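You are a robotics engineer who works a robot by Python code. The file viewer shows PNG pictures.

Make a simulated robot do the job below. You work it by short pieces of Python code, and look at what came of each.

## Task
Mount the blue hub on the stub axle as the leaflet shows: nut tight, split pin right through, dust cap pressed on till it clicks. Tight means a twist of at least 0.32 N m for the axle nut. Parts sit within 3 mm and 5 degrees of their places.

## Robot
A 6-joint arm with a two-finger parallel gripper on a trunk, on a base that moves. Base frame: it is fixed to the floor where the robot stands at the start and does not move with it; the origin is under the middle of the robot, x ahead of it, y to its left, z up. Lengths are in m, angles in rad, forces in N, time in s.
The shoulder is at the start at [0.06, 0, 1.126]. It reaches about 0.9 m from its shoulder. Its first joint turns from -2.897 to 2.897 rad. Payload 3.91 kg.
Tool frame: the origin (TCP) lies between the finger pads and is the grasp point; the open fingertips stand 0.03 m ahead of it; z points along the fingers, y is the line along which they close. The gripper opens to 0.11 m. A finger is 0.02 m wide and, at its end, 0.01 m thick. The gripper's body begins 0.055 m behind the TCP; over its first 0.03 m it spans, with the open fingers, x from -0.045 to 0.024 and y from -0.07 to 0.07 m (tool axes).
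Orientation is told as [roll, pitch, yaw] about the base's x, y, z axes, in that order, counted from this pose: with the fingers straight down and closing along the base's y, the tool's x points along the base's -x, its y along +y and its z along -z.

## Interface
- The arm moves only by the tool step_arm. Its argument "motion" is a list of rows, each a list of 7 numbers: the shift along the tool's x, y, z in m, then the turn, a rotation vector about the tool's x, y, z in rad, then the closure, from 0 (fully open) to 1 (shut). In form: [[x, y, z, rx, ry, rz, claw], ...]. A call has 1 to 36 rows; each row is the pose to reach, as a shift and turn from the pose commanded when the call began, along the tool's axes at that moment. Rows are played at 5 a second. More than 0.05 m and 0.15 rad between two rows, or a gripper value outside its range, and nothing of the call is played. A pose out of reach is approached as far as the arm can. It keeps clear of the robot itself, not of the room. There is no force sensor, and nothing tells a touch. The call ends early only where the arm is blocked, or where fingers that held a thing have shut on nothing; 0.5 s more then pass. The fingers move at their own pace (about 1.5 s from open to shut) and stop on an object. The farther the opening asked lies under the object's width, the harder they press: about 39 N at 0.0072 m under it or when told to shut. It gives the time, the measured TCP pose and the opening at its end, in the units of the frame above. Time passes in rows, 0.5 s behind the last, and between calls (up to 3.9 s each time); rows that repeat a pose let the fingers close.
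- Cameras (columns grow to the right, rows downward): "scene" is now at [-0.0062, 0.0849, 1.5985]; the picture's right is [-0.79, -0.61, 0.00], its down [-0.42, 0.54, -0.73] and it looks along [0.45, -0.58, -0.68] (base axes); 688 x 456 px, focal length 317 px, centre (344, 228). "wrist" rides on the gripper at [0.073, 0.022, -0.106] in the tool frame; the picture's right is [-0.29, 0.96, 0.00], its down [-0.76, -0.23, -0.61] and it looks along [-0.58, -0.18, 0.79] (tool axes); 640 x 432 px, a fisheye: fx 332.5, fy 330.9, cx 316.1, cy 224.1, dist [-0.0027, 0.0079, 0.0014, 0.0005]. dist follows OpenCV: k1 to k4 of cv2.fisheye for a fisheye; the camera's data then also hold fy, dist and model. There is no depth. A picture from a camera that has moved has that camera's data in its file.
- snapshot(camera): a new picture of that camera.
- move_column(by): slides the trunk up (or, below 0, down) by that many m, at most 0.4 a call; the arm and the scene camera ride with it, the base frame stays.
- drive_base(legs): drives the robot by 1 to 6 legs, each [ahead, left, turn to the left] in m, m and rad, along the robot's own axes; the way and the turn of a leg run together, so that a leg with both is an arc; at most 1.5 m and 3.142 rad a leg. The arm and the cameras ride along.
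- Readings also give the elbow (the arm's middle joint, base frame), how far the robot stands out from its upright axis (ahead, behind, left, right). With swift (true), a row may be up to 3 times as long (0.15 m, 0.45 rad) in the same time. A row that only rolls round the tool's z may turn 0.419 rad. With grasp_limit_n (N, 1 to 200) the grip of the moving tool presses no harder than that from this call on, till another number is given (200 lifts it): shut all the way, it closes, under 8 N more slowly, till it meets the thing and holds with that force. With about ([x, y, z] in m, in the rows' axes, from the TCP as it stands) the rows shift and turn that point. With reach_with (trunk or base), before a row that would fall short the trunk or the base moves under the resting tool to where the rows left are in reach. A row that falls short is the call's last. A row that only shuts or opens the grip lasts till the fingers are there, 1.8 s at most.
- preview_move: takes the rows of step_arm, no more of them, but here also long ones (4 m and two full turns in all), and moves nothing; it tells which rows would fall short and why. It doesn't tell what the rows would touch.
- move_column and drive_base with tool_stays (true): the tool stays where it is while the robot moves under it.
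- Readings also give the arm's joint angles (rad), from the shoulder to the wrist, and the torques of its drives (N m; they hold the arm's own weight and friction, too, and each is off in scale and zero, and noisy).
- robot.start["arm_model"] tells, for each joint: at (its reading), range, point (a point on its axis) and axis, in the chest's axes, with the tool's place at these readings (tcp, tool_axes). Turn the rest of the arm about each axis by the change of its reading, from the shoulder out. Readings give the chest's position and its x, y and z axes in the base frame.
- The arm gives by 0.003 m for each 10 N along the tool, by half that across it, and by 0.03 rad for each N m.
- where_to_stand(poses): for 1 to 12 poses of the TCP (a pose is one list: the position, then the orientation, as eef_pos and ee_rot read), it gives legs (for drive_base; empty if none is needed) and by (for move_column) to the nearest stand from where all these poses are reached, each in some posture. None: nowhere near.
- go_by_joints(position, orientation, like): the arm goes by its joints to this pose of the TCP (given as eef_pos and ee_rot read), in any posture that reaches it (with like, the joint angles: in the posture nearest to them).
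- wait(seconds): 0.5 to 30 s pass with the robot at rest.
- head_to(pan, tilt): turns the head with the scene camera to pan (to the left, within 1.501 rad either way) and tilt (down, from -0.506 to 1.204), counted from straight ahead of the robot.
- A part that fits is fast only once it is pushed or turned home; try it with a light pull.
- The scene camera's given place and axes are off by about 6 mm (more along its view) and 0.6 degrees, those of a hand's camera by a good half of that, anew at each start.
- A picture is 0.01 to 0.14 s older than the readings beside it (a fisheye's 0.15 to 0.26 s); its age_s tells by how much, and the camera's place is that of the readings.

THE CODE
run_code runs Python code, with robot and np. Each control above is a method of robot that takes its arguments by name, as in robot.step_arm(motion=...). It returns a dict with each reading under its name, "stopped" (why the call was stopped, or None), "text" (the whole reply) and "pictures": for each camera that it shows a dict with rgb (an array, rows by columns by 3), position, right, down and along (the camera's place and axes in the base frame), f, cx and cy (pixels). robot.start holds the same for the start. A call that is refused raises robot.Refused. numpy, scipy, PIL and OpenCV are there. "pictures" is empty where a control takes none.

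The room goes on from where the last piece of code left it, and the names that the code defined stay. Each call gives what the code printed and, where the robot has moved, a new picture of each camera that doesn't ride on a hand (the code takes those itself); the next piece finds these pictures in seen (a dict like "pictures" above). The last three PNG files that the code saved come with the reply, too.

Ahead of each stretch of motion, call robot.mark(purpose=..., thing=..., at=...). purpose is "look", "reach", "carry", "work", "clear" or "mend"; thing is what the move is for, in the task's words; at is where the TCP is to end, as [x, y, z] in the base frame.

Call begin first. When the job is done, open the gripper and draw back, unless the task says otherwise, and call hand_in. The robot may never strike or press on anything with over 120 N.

Request:
begin()

```text
The code runs in /workdir/runs/start0.
t: 0.0
eef_pos: [0.3247, 0.1382, 1.2446]
ee_rot: [0.001, 0.001, -0.001]
opening: 0.1099
joint angles: [-0.483, -0.019, 0.0, 1.618, 0.0, 1.543, 0.483]
joint torques: [0.24, -6.3, -0.29, -8.13, 0.03, -0.02, 0.0]
elbow: [0.0275, -0.0185, 1.4882]
trunk travel left (down, up): [-0.566, 0.024]
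robot x, y, heading: [-0.0005, 0.0009, -0.001]
stands out: [0.376, 0.296, 0.296, 0.296]
chest position: [0.0002, 0.0008, 1.1255]
chest axes: [[1.0, 0.0, -0.0001], [0.0, 1.0, -0.0006], [0.0001, 0.0006, 1.0]]
head pan, tilt: [-0.909, 0.747]
at 0 s; pictures: scene
```

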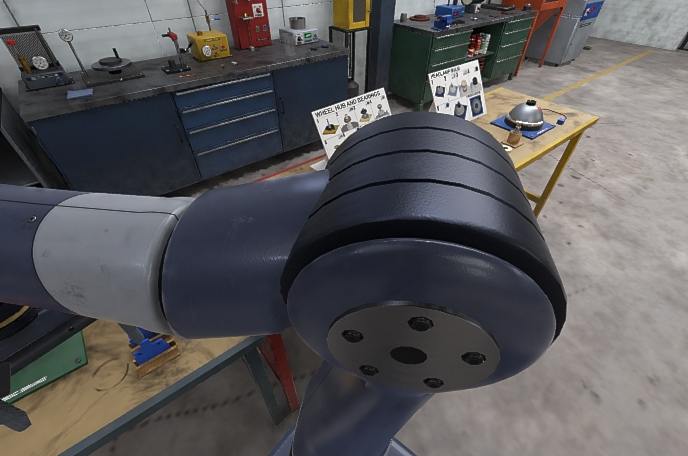

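```python
import numpy as np, cv2
from PIL import Image
s=robot.start
for k,v in s.items():
    if k not in('pictures','text'): print(k,v)
print(s['pictures'].keys())
for k,v in s['pictures']['scene'].items():
    if k!='rgb': print(k,v)
w=robot.snapshot(camera='wrist')
p=w['pictures']['wrist']
for k,v in p.items():
    if k!='rgb': print(k,v)
Image.fromarray(p['rgb']).save('w.png')
Image.fromarray(s['pictures']['scene']['rgb']).crop((290,40,620,230)).resize((1320,760),Image.LANCZOS).save('s.png')
print([m for m in dir(robot) if not m.startswith('_')])
```

```text
stopped None
t 0.0
eef_pos [0.3247, 0.1382, 1.2446]
ee_rot [0.001, 0.001, -0.001]
opening 0.1099
joint angles [-0.483, -0.019, 0.0, 1.618, 0.0, 1.543, 0.483]
joint torques [0.24, -6.3, -0.29, -8.13, 0.03, -0.02, 0.0]
elbow [0.0275, -0.0185, 1.4882]
trunk travel left (down, up) [-0.566, 0.024]
robot x, y, heading [-0.0005, 0.0009, -0.001]
stands out [0.376, 0.296, 0.296, 0.296]
chest position [0.0002, 0.0008, 1.1255]
chest axes [[1.0, 0.0, -0.0001], [0.0, 1.0, -0.0006], [0.0001, 0.0006, 1.0]]
head pan, tilt [-0.909, 0.747]
arm_model {'at': [-0.48328, -0.01902, 0.0, 1.61827, 0.0, 1.54235, 0.48328], 'range': [[-2.86234, 2.86234], [-1.46608, 2.05949], [0.0, 0.0], [0.03491, 2.6529], [-2.86234, 2.86234], [-2.00713, 2.00713], [-3.00197, 3.00197]], 'point': [[0.0599, -0.0006, -0.1655], [0.0599, -0.0007, 0.0002], [0.0581, -0.0017, 0.1093], [0.0272, -0.0181, 0.3635], [0.1216, 0.0315, 0.3305], [0.3239, 0.1376, 0.3241], [0.3239, 0.1377, 0.2541]], 'axis': [[0.0001, 0.0006, -1.0], [-0.4647, 0.8855, 0.0005], [0.0, 0.0, 0.0], [-0.4647, 0.8855, 0.0005], [0.8851, 0.4645, -0.0281], [-0.4647, 0.8855, 0.0004], [0.0001, 0.0006, -1.0]], 'slides': [False, False, False, False, False, False, False], 'tcp': [0.3239, 0.1378, 0.1191], 'tool_axes':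 [[-1.0, 0.0, -0.0001], [0.0, 1.0, 0.0006], [0.0001, 0.0006, -1.0]]}
dict_keys(['scene', 'wrist'])
position [-0.0062  0.0849  1.5985]
right [-7.889e-01 -6.145e-01  4.000e-04]
down [-0.4174  0.5354 -0.7343]
along [ 0.451  -0.5794 -0.6789]
f 316.7
cx 344.0
cy 228.0
age_s 0.087
position [0.2515 0.1621 1.3503]
right [ 2.901e-01  9.570e-01 -1.000e-04]
down [ 0.76   -0.2303  0.6078]
along [ 0.5816 -0.1764 -0.7941]
f 332.5
cx 316.1
cy 224.1
fy 330.9
dist [-0.0027  0.0079  0.0014  0.0005]
model fisheye
age_s 0.217
['Refused', 'start']
at 0 s; pictures: w.png, s.png
```

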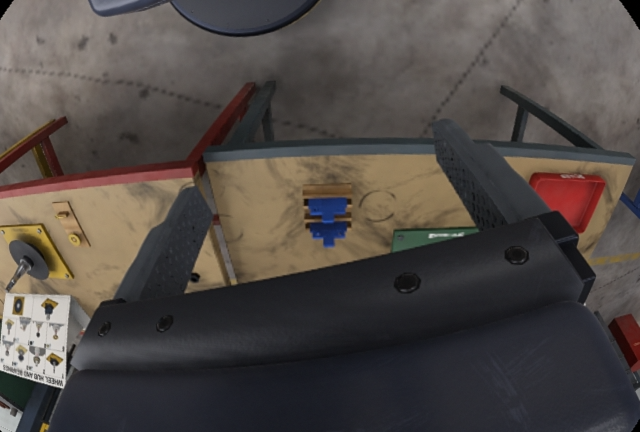

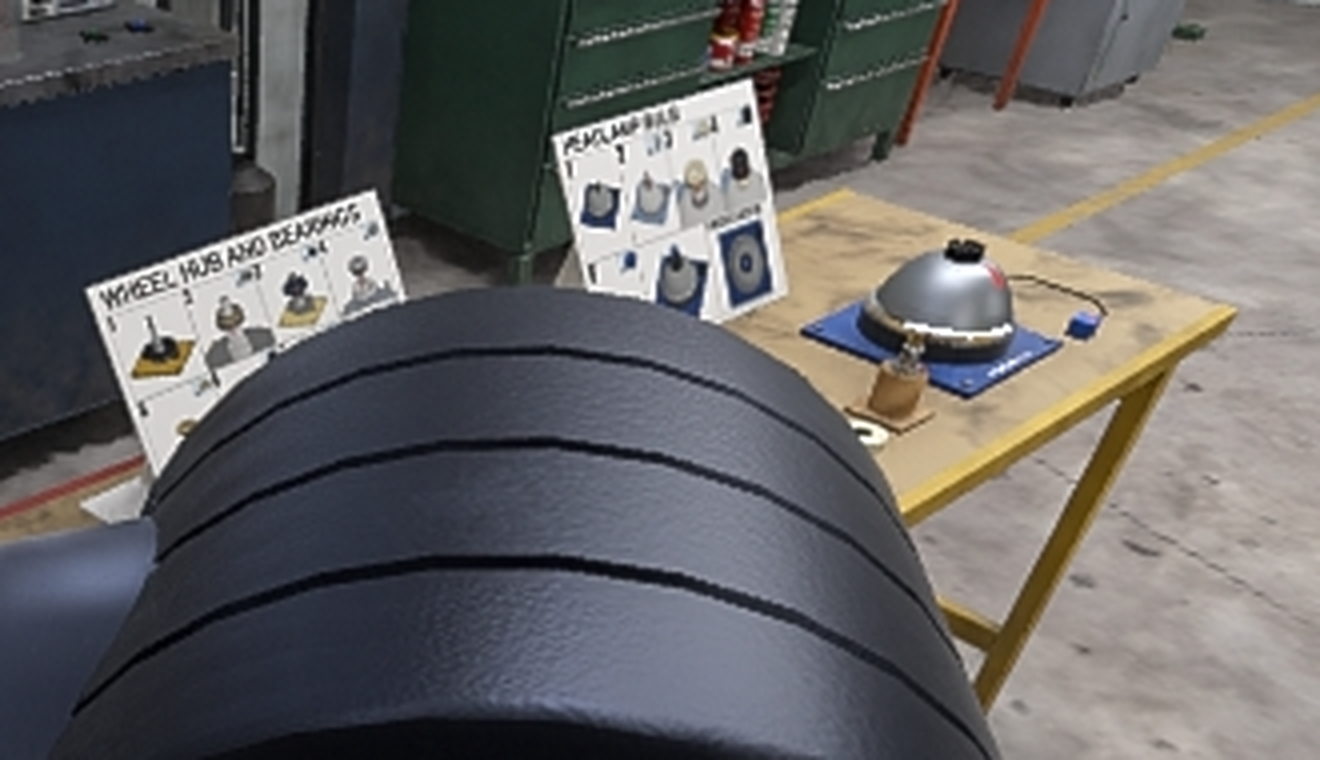

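```python
from scipy.spatial.transform import Rotation as Rot
def ray(p,u,v):
    x=(u-p['cx'])/p['f']; y=(v-p['cy'])/p.get('fy',p['f'])
    if p.get('model')=='fisheye':
        td=np.hypot(x,y); k=p['dist']; t=td
        for _ in range(20):
            t=td/(1+k[0]*t**2+k[1]*t**4+k[2]*t**6+k[3]*t**8)
        d=np.array([x/td*np.sin(t),y/td*np.sin(t),np.cos(t)]) if td>1e-9 else np.array([0,0,1.])
    else:
        d=np.array([x,y,1.]);d/=np.linalg.norm(d)
    R=np.array([p['right'],p['down'],p['along']]).T
    return np.array(p['position'],float),R@d
def proj(p,X):
    X=np.atleast_2d(np.array(X,float))
    R=np.array([p['right'],p['down'],p['along']])
    c=(X-np.array(p['position']))@R.T
    if p.get('model')=='fisheye':
        r=np.hypot(c[:,0],c[:,1]);t=np.arctan2(r,c[:,2]);k=p['dist']
        td=t*(1+k[0]*t**2+k[1]*t**4+k[2]*t**6+k[3]*t**8)
        x=c[:,0]/np.maximum(r,1e-12)*td;y=c[:,1]/np.maximum(r,1e-12)*td
    else:
        x=c[:,0]/c[:,2];y=c[:,1]/c[:,2]
    o=np.stack([p['cx']+p['f']*x,p['cy']+p.get('fy',p['f'])*y],1)
    return o[0] if len(o)==1 else o
def onz(p,u,v,z):
    o,d=ray(p,u,v);return o+d*(z-o[2])/d[2]
def tri(obs):
    A=np.zeros((3,3));b=np.zeros(3);rs=[]
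    for p,u,v in obs:
        o,d=ray(p,u,v);M=np.eye(3)-np.outer(d,d);A+=M;b+=M@o;rs.append((o,d))
    X=np.linalg.solve(A,b)
    return X,[float(np.linalg.norm(np.cross(X-o,d))) for o,d in rs]
def crop(p,box,name,s=None,grid=0,rot=0):
    im=Image.fromarray(p['rgb']).crop(box)
    if s is None: s=max(1,int(min(1300/im.width,1000/im.height)))
    im=im.resize((im.width*s,im.height*s),Image.BICUBIC)
    if grid:
        from PIL import ImageDraw
        d=ImageDraw.Draw(im)
        for u in range(-(-box[0]//grid)*grid,box[2],grid):
            x=(u-box[0]+.5)*s; d.line([(x,0),(x,10)],fill=(0,255,0)); d.text((x+2,10),str(u),fill=(0,255,0))
            for v in range(-(-box[1]//grid)*grid,box[3],grid):
                y=(v-box[1]+.5)*s; d.line([(x-2,y),(x+2,y)],fill=(0,255,0)); d.line([(x,y-2),(x,y+2)],fill=(0,255,0))
        for v in range(-(-box[1]//grid)*grid,box[3],grid):
            y=(v-box[1]+.5)*s; d.line([(0,y),(10,y)],fill=(0,255,0)); d.text((12,y-5),str(v),fill=(0,255,0))
    if rot: im=im.rotate(rot,expand=True)
    im.save(name)
np.set_printoptions(precision=4,suppress=True,linewidth=150)
W0=p;S0=s['pictures']['scene']
crop(W0,(0,150,260,400),'a.png',grid=20)
# leaflet corners
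print(tri([(S0,311.5,112),(W0,66,388)]))
for z in (0.7,0.75,0.8,0.85):
    print(z,onz(W0,35,252,z),onz(W0,190,165,z),onz(W0,0,190,z),onz(W0,330,200,z))
```

```text
(array([ 0.829 , -0.7907,  1.0889]), [0.00839805305520121, 0.008398128493906233])
0.7 [ 0.5563 -0.9852  0.7   ] [ 0.4805 -0.2087  0.7   ] [ 0.2974 -0.9209  0.7   ] [0.669  0.0694 0.7   ]
0.75 [ 0.5329 -0.8969  0.75  ] [ 0.4629 -0.1802  0.75  ] [ 0.2939 -0.8377  0.75  ] [0.6369 0.0766 0.75  ]
0.8 [ 0.5095 -0.8087  0.8   ] [ 0.4453 -0.1517  0.8   ] [ 0.2904 -0.7544  0.8   ] [0.6048 0.0837 0.8   ]
0.85 [ 0.486  -0.7205  0.85  ] [ 0.4277 -0.1232  0.85  ] [ 0.2868 -0.6711  0.85  ] [0.5727 0.0908 0.85  ]
at 0 s; pictures: a.png
```

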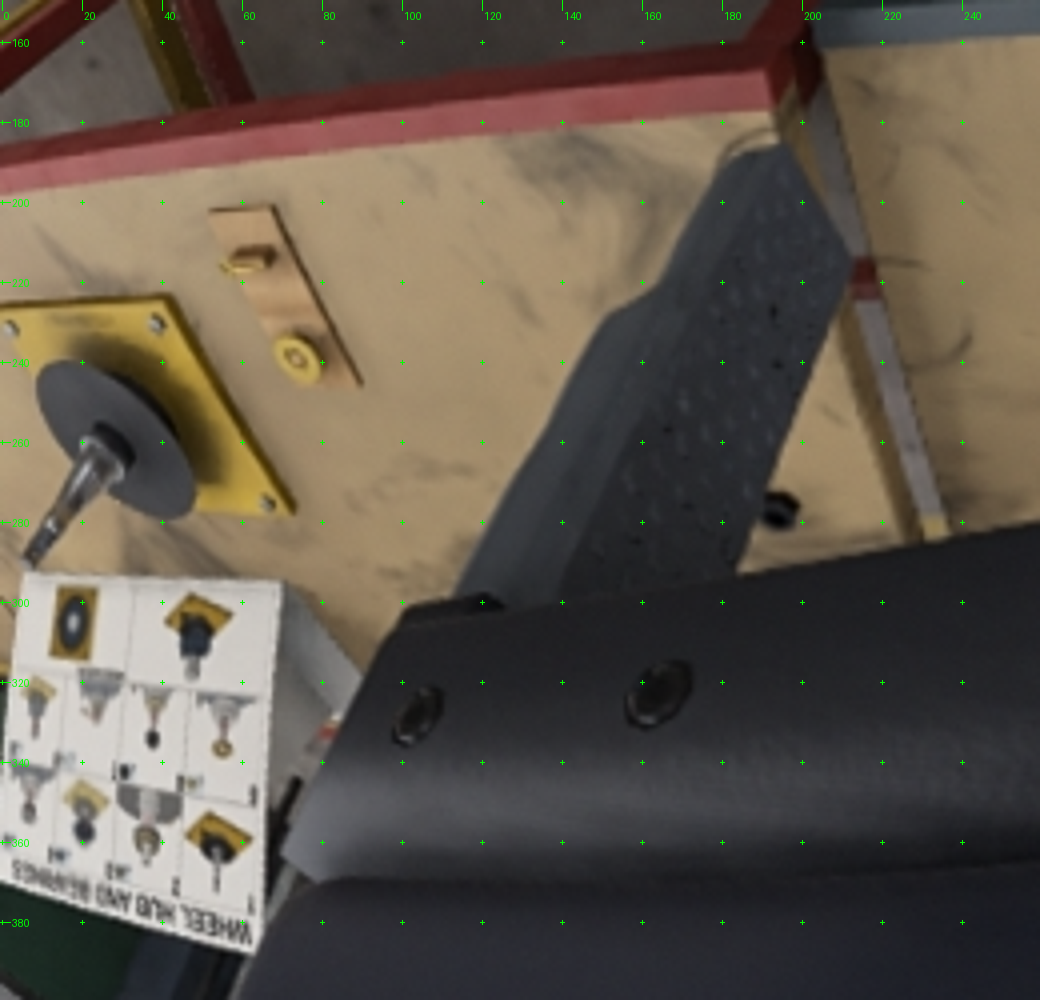

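```python
print(onz(S0,597,118,0.8),onz(S0,516,167,0.8),onz(S0,533,222,0))
robot.mark(purpose='reach',thing='stub axle and its parts on the red table',at=[0.26,-0.6,1.245])
r=robot.drive_base(legs=[[-0.01,-0.655,-0.25]])
print(r['text'])
W1=robot.snapshot(camera='wrist')['pictures']['wrist']
crop(W1,(0,0,640,432),'a.png',s=2)
```

```text
[-0.0708 -2.2836  0.8   ] [ 0.1468 -1.4255  0.8   ] [-0.0348 -2.2146  0.    ]
t: 3.7
eef_pos: [0.2597, -0.586, 1.2453]
ee_rot: [-0.002, 0.001, -0.246]
opening: 0.1099
joint angles: [-0.483, -0.019, 0.0, 1.62, 0.0, 1.541, 0.483]
joint torques: [-0.16, -6.02, -0.18, -8.33, -0.11, 0.06, 0.07]
elbow: [-0.0637, -0.6669, 1.4883]
trunk travel left (down, up): [-0.566, 0.024]
robot x, y, heading: [-0.0879, -0.6433, -0.249]
stands out: [0.376, 0.296, 0.296, 0.296]
chest position: [-0.0885, -0.6411, 1.1255]
chest axes: [[0.9702, -0.2424, -0.0001], [0.2424, 0.9702, -0.0008], [0.0003, 0.0008, 1.0]]
head pan, tilt: [-0.909, 0.747]
at 4 s; pictures: scene, a.png
```

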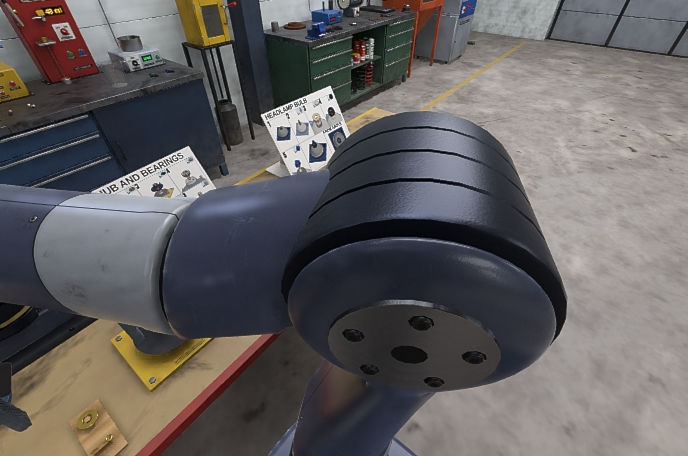

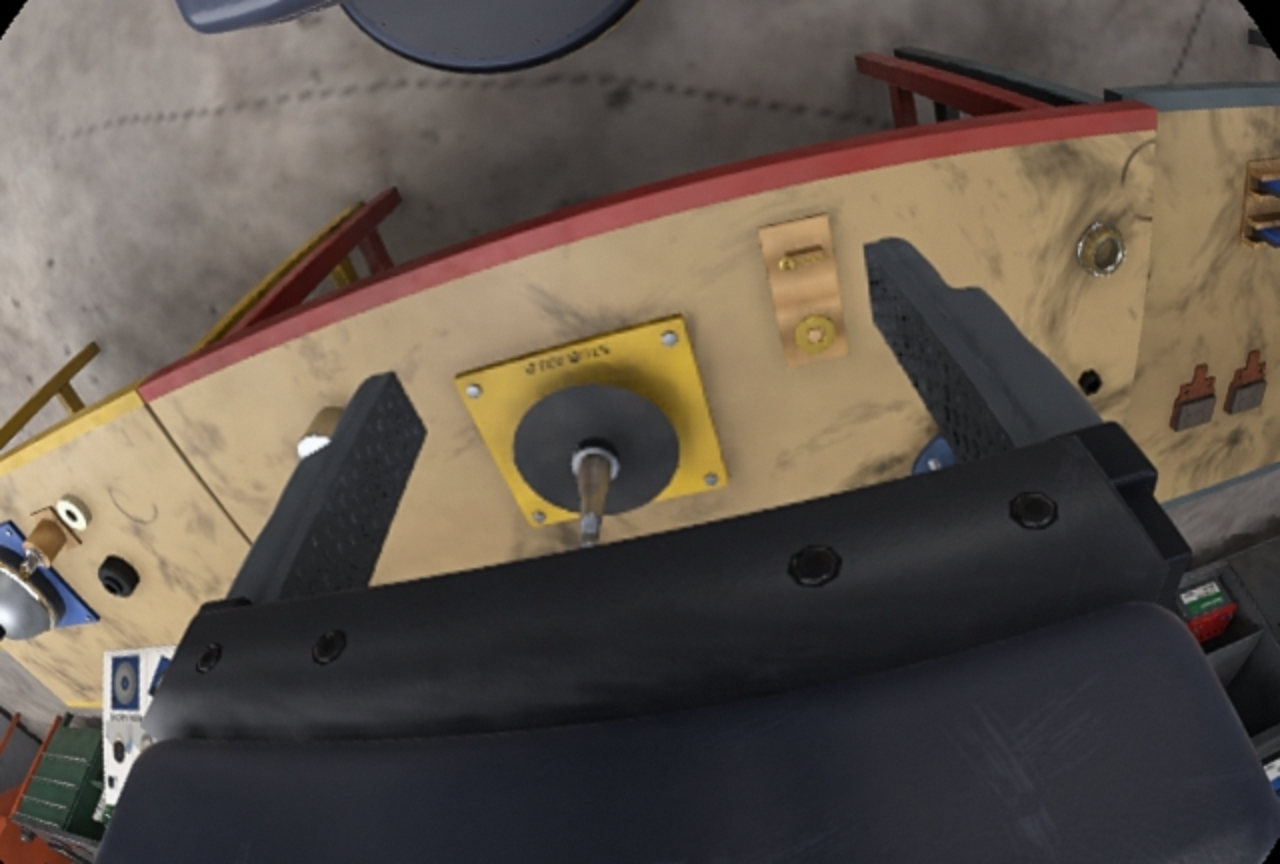

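```python
S1=seen['scene']
print('screw near-left',tri([(W0,38.5,230),(W1,334.5,169.3),(S1,152.5,380.5)]))
print('screw far-left',tri([(W0,66,275),(W1,355.5,239.5),(S1,119,339)]))
print('screw near-right',tri([(W0,2,231.5),(W1,236.5,195)]))
print('washer',tri([(W0,73,239),(W1,407.5,167),(S1,88.5,418)]))
print('nut',tri([(W0,194,277),(W1,545,191)]))
print('leaf top right',tri([(S0,384,88),(S1,189,146.5)]))
print('leaf top left',tri([(S0,311.5,112),(W0,64,388)]))
print('table corner',tri([(W0,191,166),(W1,578,56)]))
crop(S1,(60,300,300,456),'a.png',grid=20)
crop(S1,(80,130,240,210),'b.png',grid=20)
```

```text
screw near-left (array([ 0.4428, -0.6545,  0.8402]), [0.00797395642230597, 0.004307439992405205, 0.008522467397935033])
screw far-left (array([ 0.6035, -0.6955,  0.8402]), [0.008029472205047464, 0.004371683731299625, 0.008624867838882248])
screw near-right (array([ 0.3953, -0.8443,  0.8301]), [0.0033361480297400136, 0.003334736385449705])
washer (array([ 0.5012, -0.5416,  0.8443]), [0.007276698970816959, 0.00279922539064143, 0.008357366796605621])
nut (array([ 0.7062, -0.282 ,  0.8301]), [0.003906891662735427, 0.003905442545560824])
leaf top right (array([ 0.7782, -1.2211,  1.0831]), [0.0026798942800000504, 0.0026788960490368055])
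leaf top left (array([ 0.8133, -0.7747,  1.0977]), [0.008945737215075534, 0.008945814307027318])
table corner (array([ 0.4461, -0.1399,  0.8219]), [0.0056473132958787566, 0.005646528507427761])
at 4 s; pictures: a.png, b.png
```

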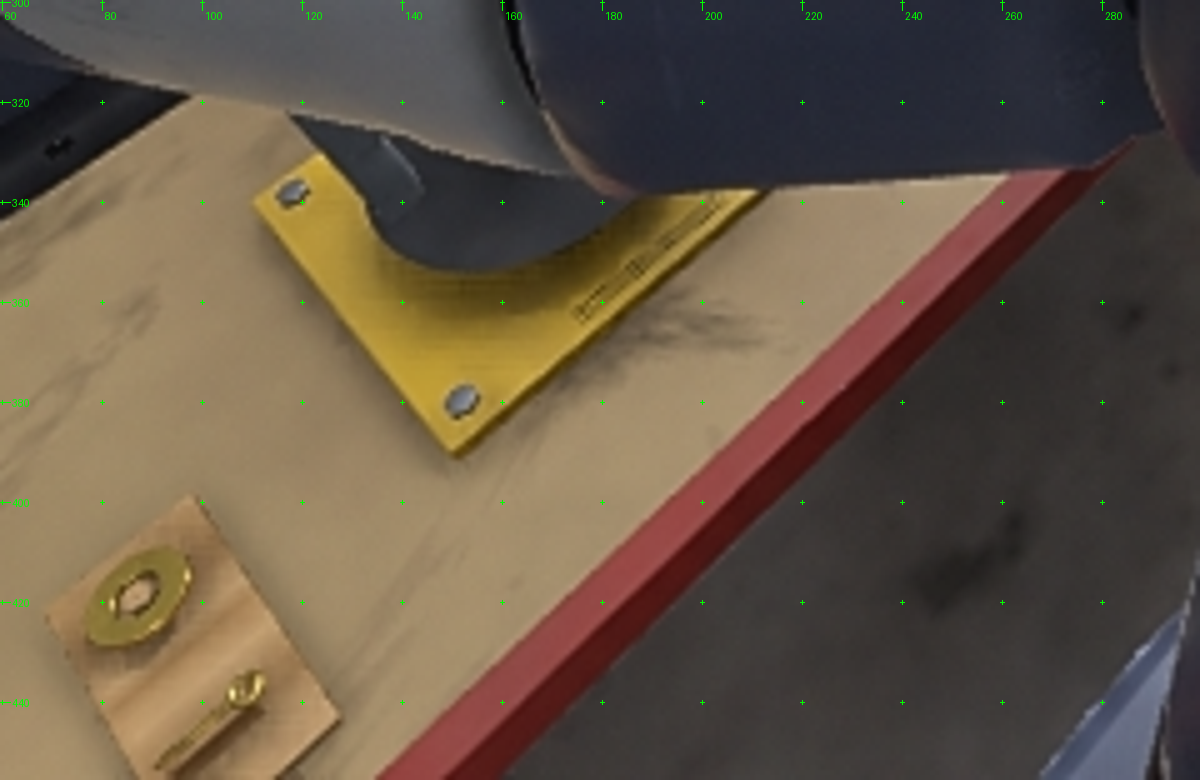

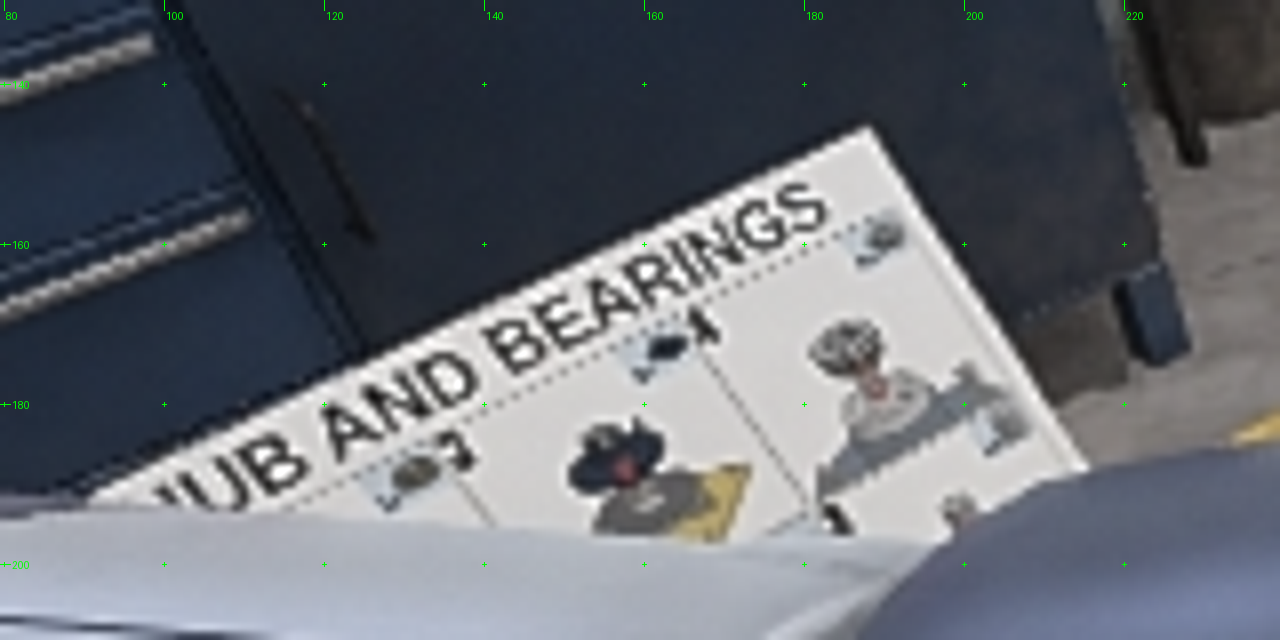

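```python
from scipy.spatial.transform import Slerp
R0=np.diag([-1.,1,-1])
def RPY(r,p,y): return Rot.from_euler('xyz',[r,p,y]).as_matrix()@R0
def toRPY(R): return Rot.from_matrix(R@R0).as_euler('xyz')
class St: pass
C=St(); C.p=np.array(r['eef_pos']); C.R=RPY(0,0,-0.248); C.g=0.0; C.last=r
LOG=[]
def rows_for(poses):
    return [list(map(float,C.R.T@(p-C.p)))+list(map(float,Rot.from_matrix(C.R.T@R).as_rotvec()))+[float(np.clip(g,0,1))] for p,R,g in poses]
def plan(wps,v=0.04,w=0.12,blend=0.03,nmin=2):
    """smooth path through waypoints (pos,R,claw); v,w = peak step per row"""
    P=[C.p]; Rs=[C.R]; G=[C.g]
    for p,R,g in wps:
        P.append(P[-1] if p is None else np.array(p,float)); Rs.append(Rs[-1] if R is None else R); G.append(G[-1] if g is None else g)
    P=np.array(P)
    L=[max(np.linalg.norm(P[i+1]-P[i])/v,Rot.from_matrix(Rs[i].T@Rs[i+1]).magnitude()/w,1e-3) for i in range(len(P)-1)]
    S=np.r_[0,np.cumsum(L)]; T=S[-1]
    sl=Slerp(S,Rot.from_matrix(np.array(Rs)))
    def lin(s): return np.array([np.interp(s,S,P[:,k]) for k in range(3)])
    def pos(s):
        for i in range(1,len(S)-1):
            b=min(blend/v,L[i-1]/2,L[i]/2)
            if b>0 and abs(s-S[i])<b:
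                t=(s-S[i]+b)/(2*b); return (1-t)**2*lin(S[i]-b)+2*t*(1-t)*P[i]+t*t*lin(S[i]+b)
        return lin(s)
    n=max(nmin,int(np.ceil(T+1.4)))
    wt=np.minimum(1,np.minimum((np.arange(n)+1)/2.2,(n-np.arange(n))/2.6))
    ss=np.minimum(np.cumsum(wt)/wt.sum()*T,T)
    return [(pos(x),sl(x).as_matrix(),float(np.interp(x,S,G))) for x in ss]
def show(r):
    print('t',r['t'],'pos',r['eef_pos'],'rot',r['ee_rot'],'open',r['opening'],'stopped',r['stopped'])
    print('   cmd',C.p,toRPY(C.R),'err mm',((np.array(r['eef_pos'])-C.p)*1000).round(1))
    print('   q',r['joint angles'],'tau',r['joint torques'],'chest',r['chest position'])
def play(poses,quiet=False,**kw):
    r=robot.step_arm(motion=rows_for(poses),**kw)
    C.p,C.R,C.g=np.array(poses[-1][0]),poses[-1][1],poses[-1][2]; C.last=r
    LOG.append(dict(p=C.p.copy(),R=C.R.copy(),g=C.g,r={k:v for k,v in r.items() if k!='pictures'}))
    if not quiet: show(r)
    if r['stopped']: print(r['text'])
    return r
def move(wps,v=0.04,w=0.12,blend=0.03,nmin=2,quiet=False,**kw):
    return play(plan(wps,v,w,blend,nmin),quiet=quiet,**kw)
def prev(wps,**k):
    print(robot.preview_move(motion=rows_for(plan(wps,**k)))['text'])
PICS={}
def snap(name,cam='wrist'):
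    rr=robot.snapshot(camera=cam); p=rr['pictures'][cam]
    p['cp']=C.p.copy();p['cR']=C.R.copy();p['rd']={k:v for k,v in C.last.items() if k!='pictures'}
    p['sn']={k:v for k,v in rr.items() if k!='pictures'}
    PICS[name]=p; return p
camT=np.array([0.073,0.022,-0.106])
Rl=RPY(0,-0.62,-0.02)
pl=np.array([0.42,-0.965,1.155])-Rl@camT
print(pl)
Rw=RPY(*s['ee_rot']); camR=Rw.T@np.array([W0['right'],W0['down'],W0['along']]).T; camT=Rw.T@(np.array(W0['position'])-s['eef_pos']); print(camR,camT)
def virt(p,R):
    q={k:v for k,v in W0.items() if k!='rgb'}; M=R@camR
    q.update(position=np.array(p)+R@camT,right=M[:,0],down=M[:,1],along=M[:,2]); return q
print(onz(W0,70,295,0.825),onz(W0,6,292,0.825))
print(proj(virt(pl,Rl),[[0.813,-0.775,1.095],[0.778,-1.221,1.085],onz(W0,70,295,0.825),onz(W0,6,292,0.825)]))
prev([([0.42,-0.85,1.2],RPY(0,-0.35,-0.1),0),(pl,Rl,0)],blend=0.1)
```

```text
[ 0.5405 -0.9894  1.1111]
[[-0.2891 -0.7596 -0.5826]
 [ 0.9573 -0.2289 -0.1766]
 [ 0.0008 -0.6088  0.7933]] [ 0.0733  0.0239 -0.1056]
[ 0.6819 -0.7785  0.825 ] [ 0.6071 -1.1715  0.825 ]
[[535.3845 226.0151]
 [188.5522 291.6361]
 [469.1033  -6.575 ]
 [141.5613  45.969 ]]
every row is in reach
at 4 s; pictures: scene
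```

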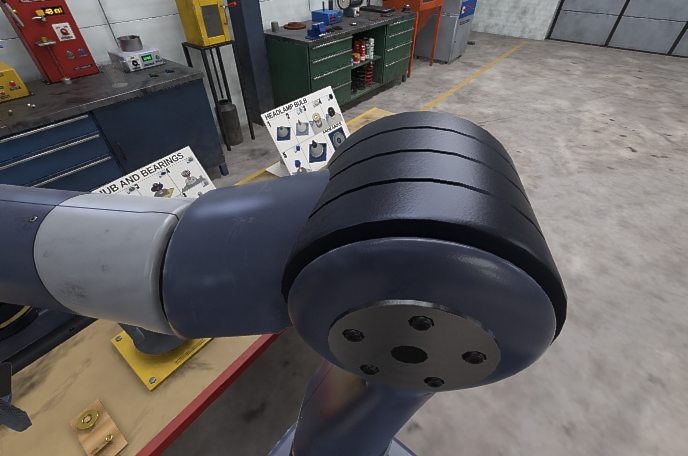

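```python
Rl=RPY(0,-0.61,0.0); pl=np.array([0.535,-0.965,1.115])
robot.mark(purpose='look',thing='leaflet',at=list(map(float,pl)))
r=move([([0.42,-0.85,1.2],RPY(0,-0.38,-0.1),0),(pl,Rl,0)],blend=0.1)
W2=snap('W2'); crop(W2,(90,0,560,310),'a.png',s=3,rot=180)
r=robot.head_to(pan=0.05,tilt=0.87); C.last=r
S2=snap('S2','scene'); crop(S2,(100,100,560,340),'b.png',s=3,grid=20)
```

```text
t 7.6 pos [0.537, -0.9649, 1.115] rot [0.0, -0.608, -0.001] open 0.1099 stopped None
   cmd [ 0.535 -0.965  1.115] [-0.   -0.61  0.  ] err mm [2.  0.1 0. ]
   q [0.356, 0.766, 0.0, 1.093, 0.461, 0.815, -0.841] tau [0.67, -20.47, -0.28, -8.44, 0.4, -0.48, -0.02] chest [-0.0868, -0.642, 1.1245]
at 9 s; pictures: scene, a.png, b.png
```

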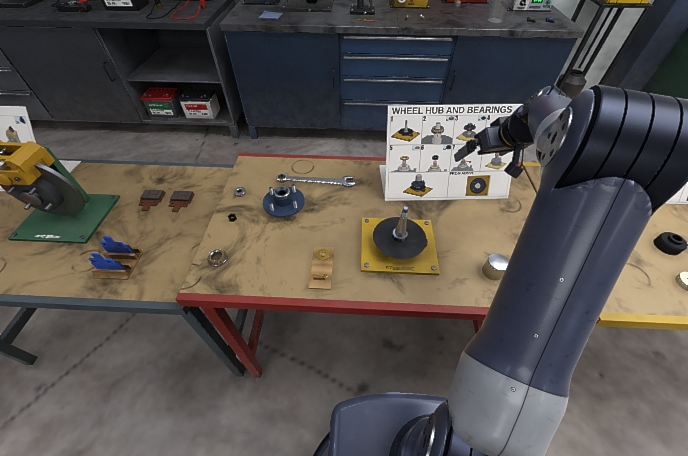

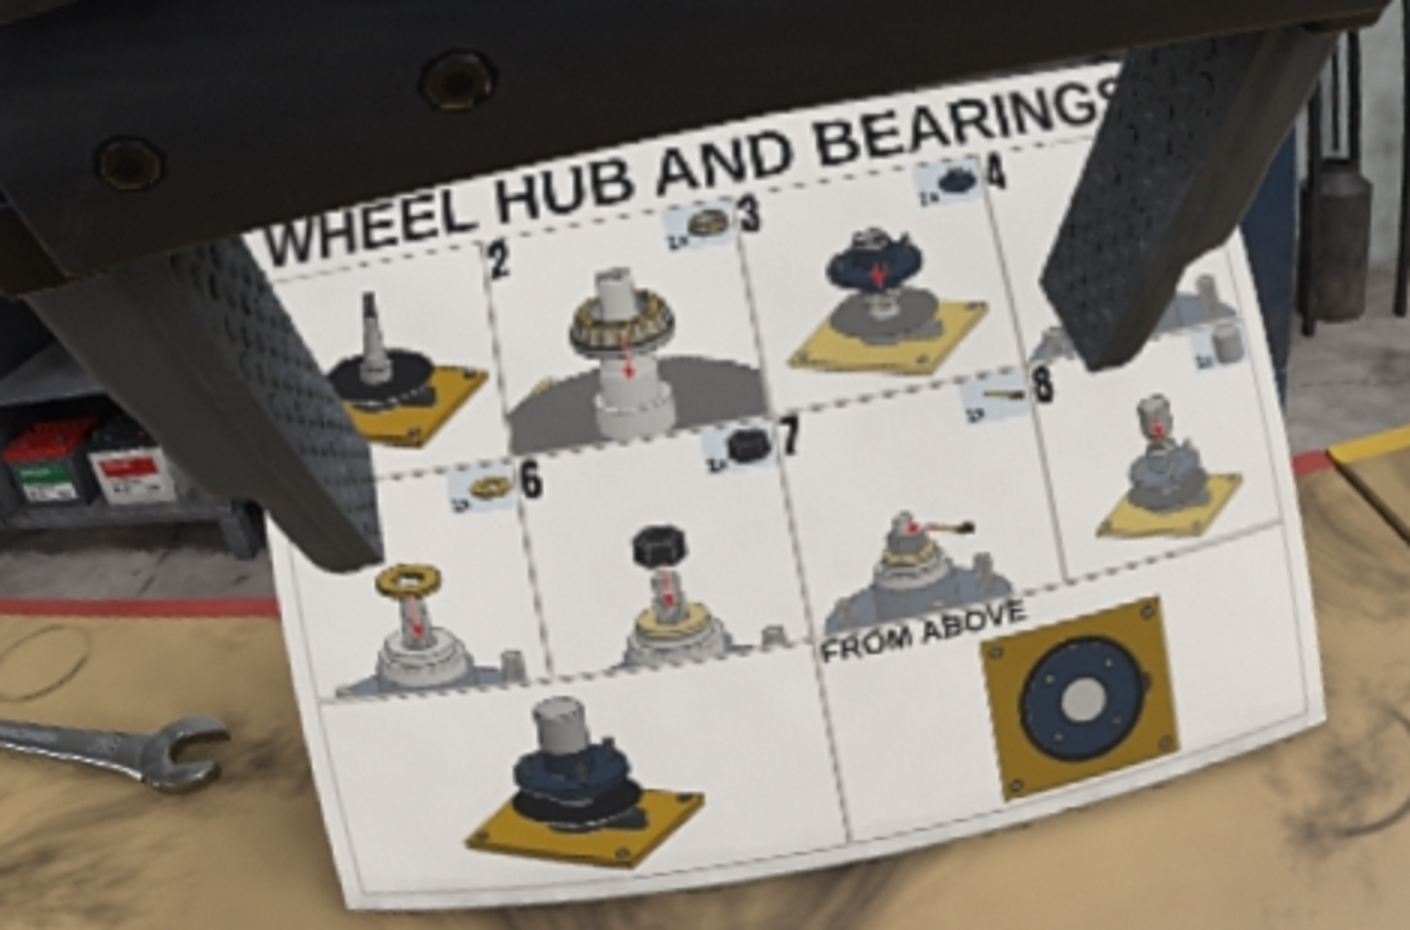

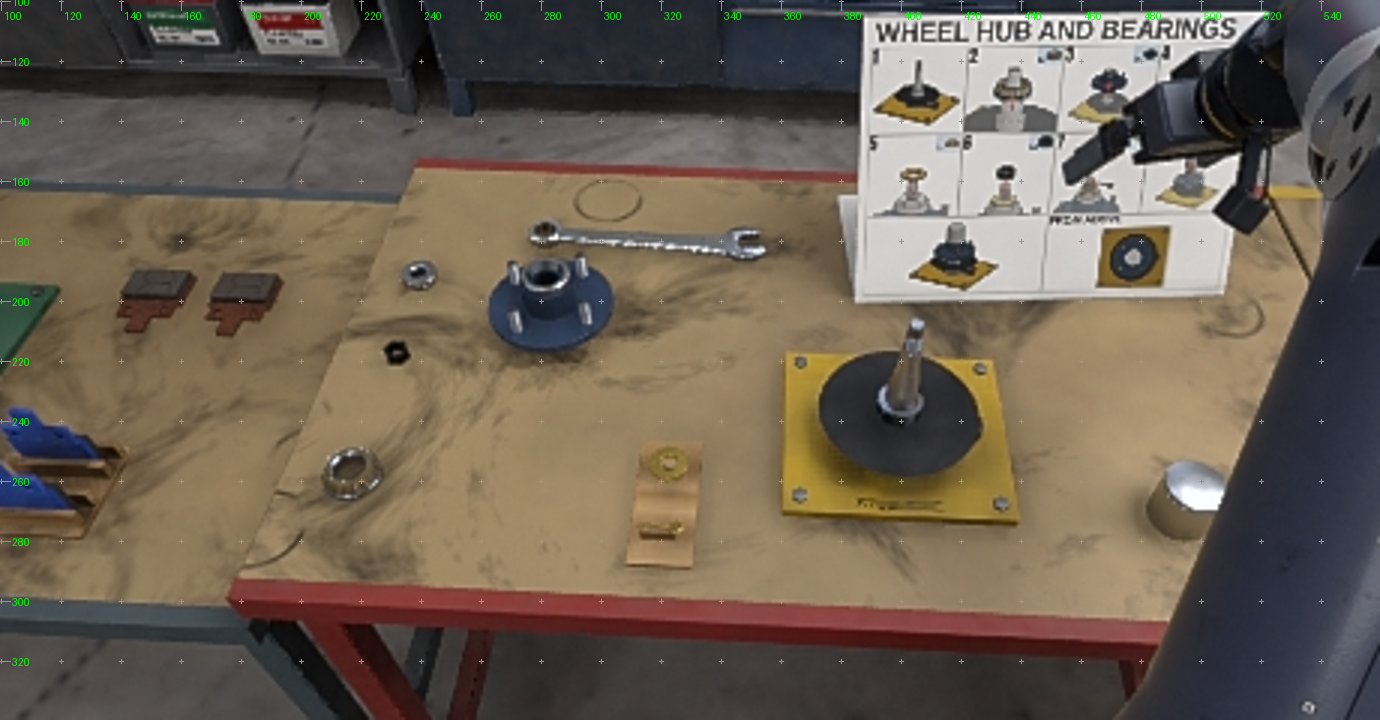

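```python
def snapavg(name,cam='wrist',n=4):
    ps=[robot.snapshot(camera=cam)['pictures'][cam] for _ in range(n-1)]
    p=snap(name,cam)
    p['rgb']=np.mean([q['rgb'].astype(float) for q in ps+[p]],0).round().astype(np.uint8)
    return p
print(W2['sn'])
crop(W2,(130,90,460,260),'a.png',s=5,rot=180)
crop(S2,(200,165,365,295),'b.png',s=8,grid=10)
crop(W1,(360,90,590,250),'c.png',s=6,grid=10)
for n,u,v,z in [('inner',217,257,.835),('nut',232,217,.833),('outer',239,191,.835),('hub',283,201,.865),('ring',281,177,.83),('open',349,181,.83),('cap',498,262,.89),('washer',322.5,254,.845),('pin',320,275,.85),('axle base',399.5,234,.9)]:
    print(n,onz(S2,u,v,z))
print(tri([(W1,550.5,124.5),(S2,217,257)]))
print(tri([(W0,38.5,230),(W1,334.5,169.3),(S2,366,264.5)]))
print(tri([(W0,7,289.5),(S2,405,207.5)]))
```

```text
{'stopped': None, 'text': 'taken', 'taken': ''}
inner [ 0.5569 -0.2376  0.835 ]
nut [ 0.7099 -0.2748  0.833 ]
outer [ 0.827  -0.2954  0.835 ]
hub [ 0.7179 -0.443   0.865 ]
ring [ 0.8784 -0.4421  0.83  ]
open [ 0.8096 -0.6792  0.83  ]
cap [ 0.354 -0.986  0.89 ]
washer [ 0.5013 -0.5374  0.845 ]
pin [ 0.4303 -0.52    0.85  ]
axle base [ 0.4881 -0.7558  0.9   ]
(array([ 0.582 , -0.2253,  0.8   ]), [0.0017821926881759597, 0.0017852727337889708])
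(array([ 0.4421, -0.6555,  0.8374]), [0.005908251862453979, 0.00408093391974099, 0.005224835509219147])
(array([ 0.5011, -0.7637,  0.9827]), [0.006437037320773642, 0.0064369797338753075])
at 9 s; pictures: a.png, b.png, c.png
```

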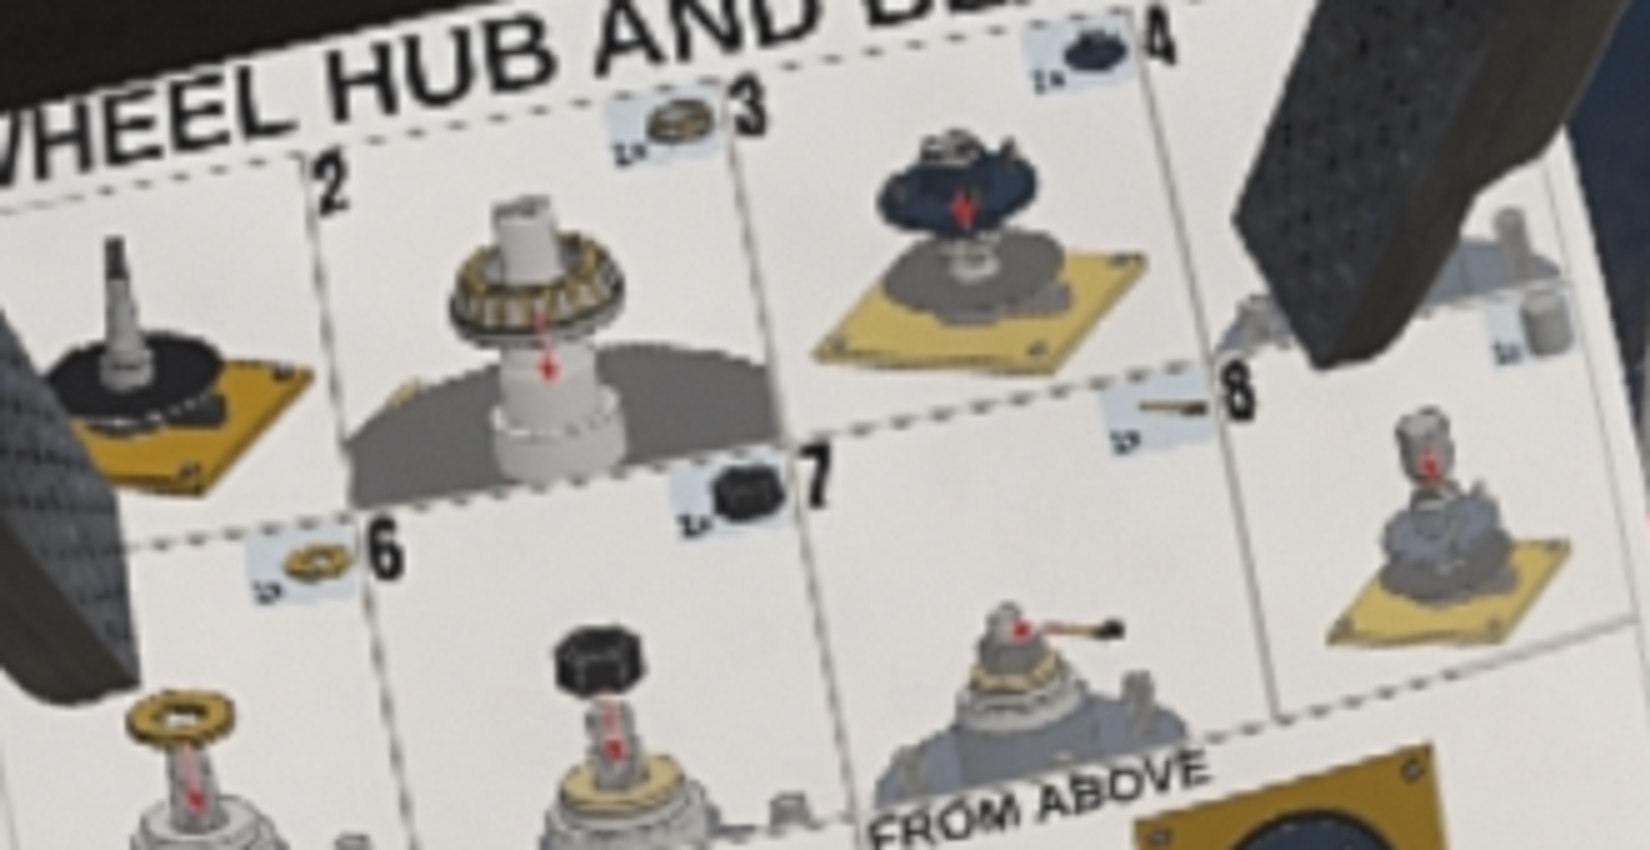

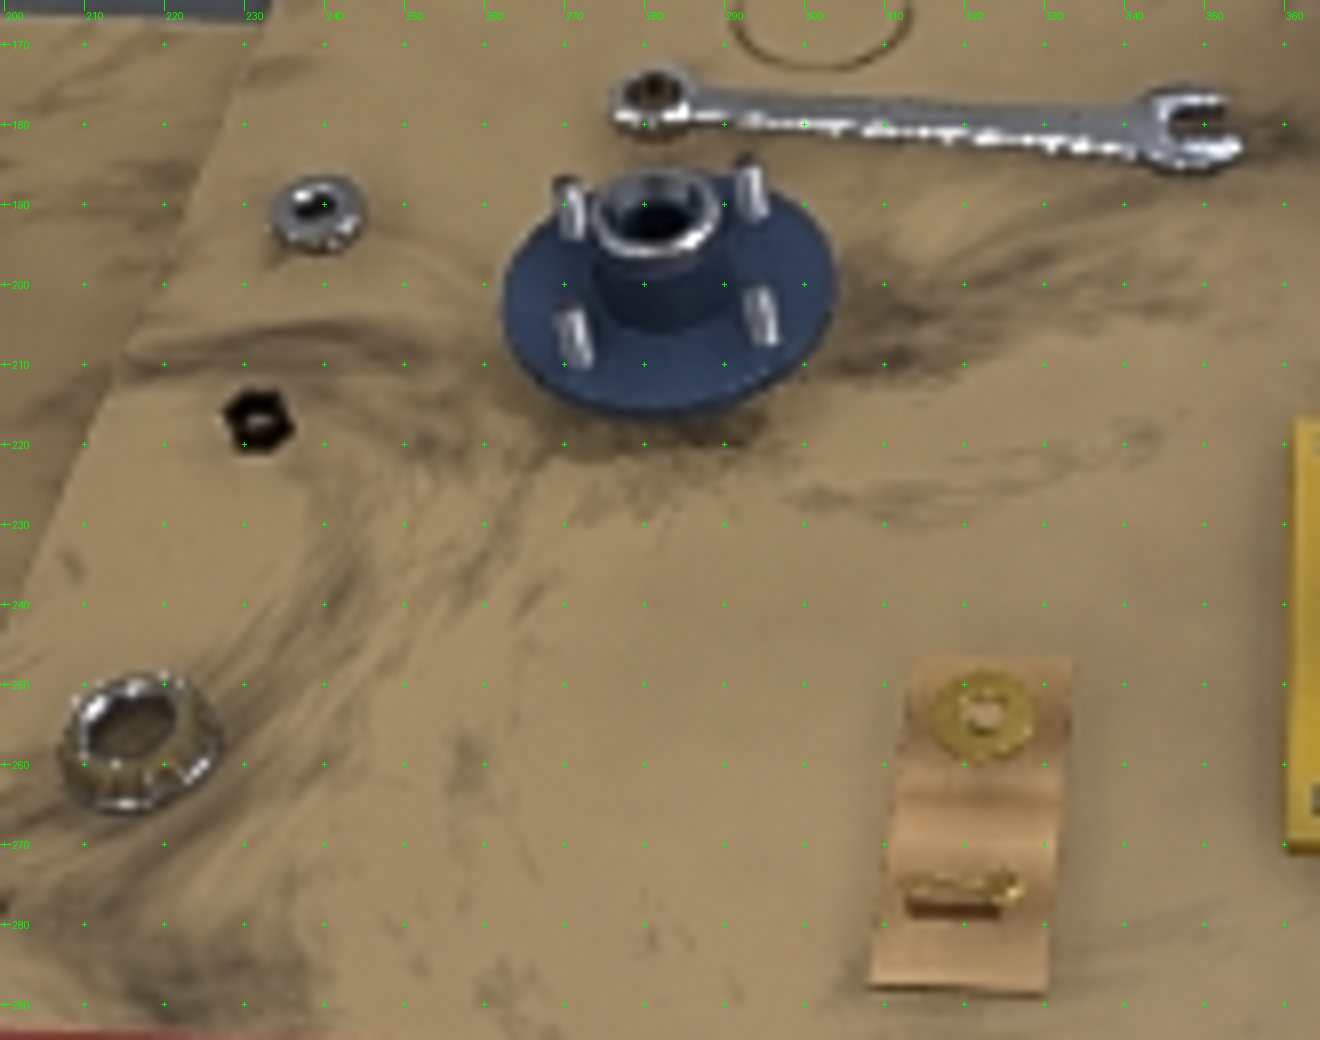

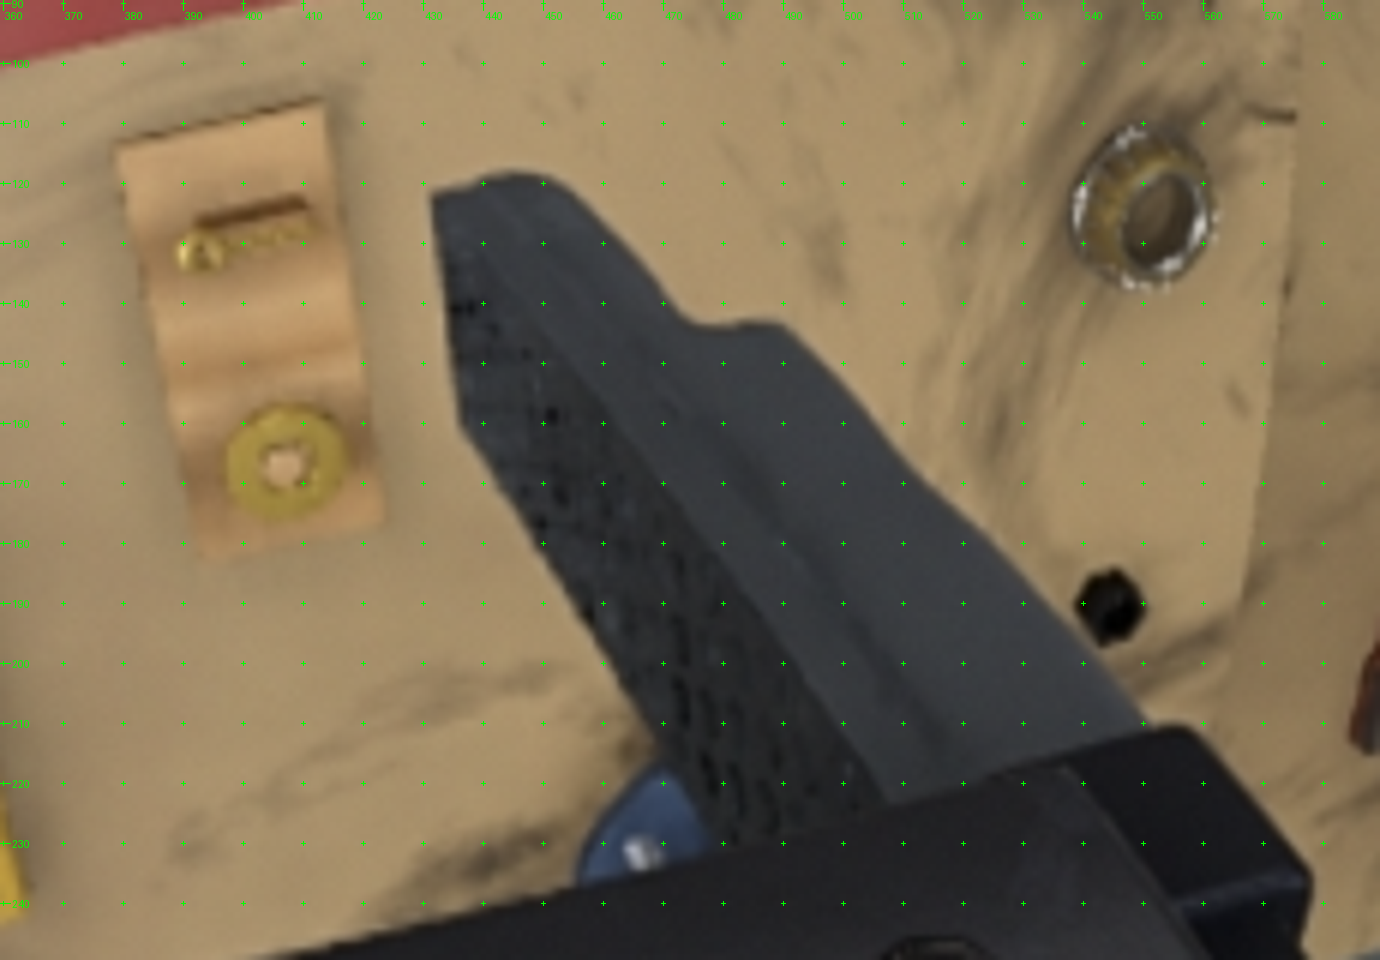

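```python
th=-0.249
U=np.array([np.cos(th),np.sin(th),0]);V=np.array([-np.sin(th),np.cos(th),0]);Z=np.array([0,0,1.])
b=np.array([-0.0879,-0.6433,0])
def loc(X): return np.array([(X-b)@U,(X-b)@V,X[2]])
for z in (0.1,0.2,0.3,0.4,0.5):
    print(z,[np.linalg.norm(loc(onz(W1,u,v,z))[:2]).round(3) for u,v in [(172,3),(240,36),(318,2)]])
X,e=tri([(W1,98,15),(S2,452,400)]);print(loc(X),e)
for z in (0.7,0.8,0.9,0.96,1.0):
    print(z,loc(onz(S2,336,403,z)),loc(onz(S2,395,393,z)),loc(onz(W1,100,16,z)),loc(onz(W1,168,2,z)))
print('edge',loc(onz(S2,178,298,0.822)),loc(onz(S2,484,312,0.822)))
poses=[[0.56,-0.235,0.855,0,0,-0.25],[0.71,-0.275,0.855,0,0,-0.25],[0.835,-0.293,0.855,0,0,-0.25],[0.835,-0.293,0.95,0,0,-0.25],[0.72,-0.443,0.9,0,0,-0.25],[0.354,-0.986,0.88,0,0,-0.25],[0.5,-0.765,1.1,0,0,-0.25],[0.5,-0.765,0.93,0,0,-0.25],[0.43,-0.52,0.87,0,0,-0.25]]
print(robot.where_to_stand(poses=poses)['text'])
crop(S2,(280,330,560,456),'a.png',s=4,grid=20)
crop(W2,(0,0,640,432),'b.png',s=2,rot=180)
```

```text
0.1 [np.float64(0.327), np.float64(0.291), np.float64(0.288)]
0.2 [np.float64(0.291), np.float64(0.28), np.float64(0.289)]
0.3 [np.float64(0.256), np.float64(0.271), np.float64(0.29)]
0.4 [np.float64(0.224), np.float64(0.264), np.float64(0.29)]
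0.5 [np.float64(0.197), np.float64(0.259), np.float64(0.291)]
[ 0.1557 -0.0225  1.0323] [0.018922717859805753, 0.0189227195398564]
0.7 [0.195  0.1871 0.7   ] [0.2258 0.0385 0.7   ] [ 0.0794 -0.2515  0.7   ] [ 0.1306 -0.0976  0.7   ]
0.8 [0.1754 0.1837 0.8   ] [0.2028 0.0519 0.8   ] [ 0.1055 -0.1877  0.8   ] [ 0.1489 -0.0575  0.8   ]
0.9 [0.1558 0.1804 0.9   ] [0.1797 0.0653 0.9   ] [ 0.1317 -0.1239  0.9   ] [ 0.1672 -0.0173  0.9   ]
0.96 [0.144  0.1784 0.96  ] [0.1659 0.0734 0.96  ] [ 0.1475 -0.0856  0.96  ] [0.1782 0.0068 0.96  ]
1.0 [0.1362 0.1771 1.    ] [0.1566 0.0787 1.    ] [ 0.1579 -0.0601  1.    ] [0.1855 0.0229 1.    ]
edge [0.3974 0.6213 0.822 ] [ 0.4013 -0.1842  0.822 ]
legs: [[0.225, 0.3, 0.0], [0.0, 0.0, 0.524]]
by: 0.0
at 9 s; pictures: scene, a.png, b.png
```

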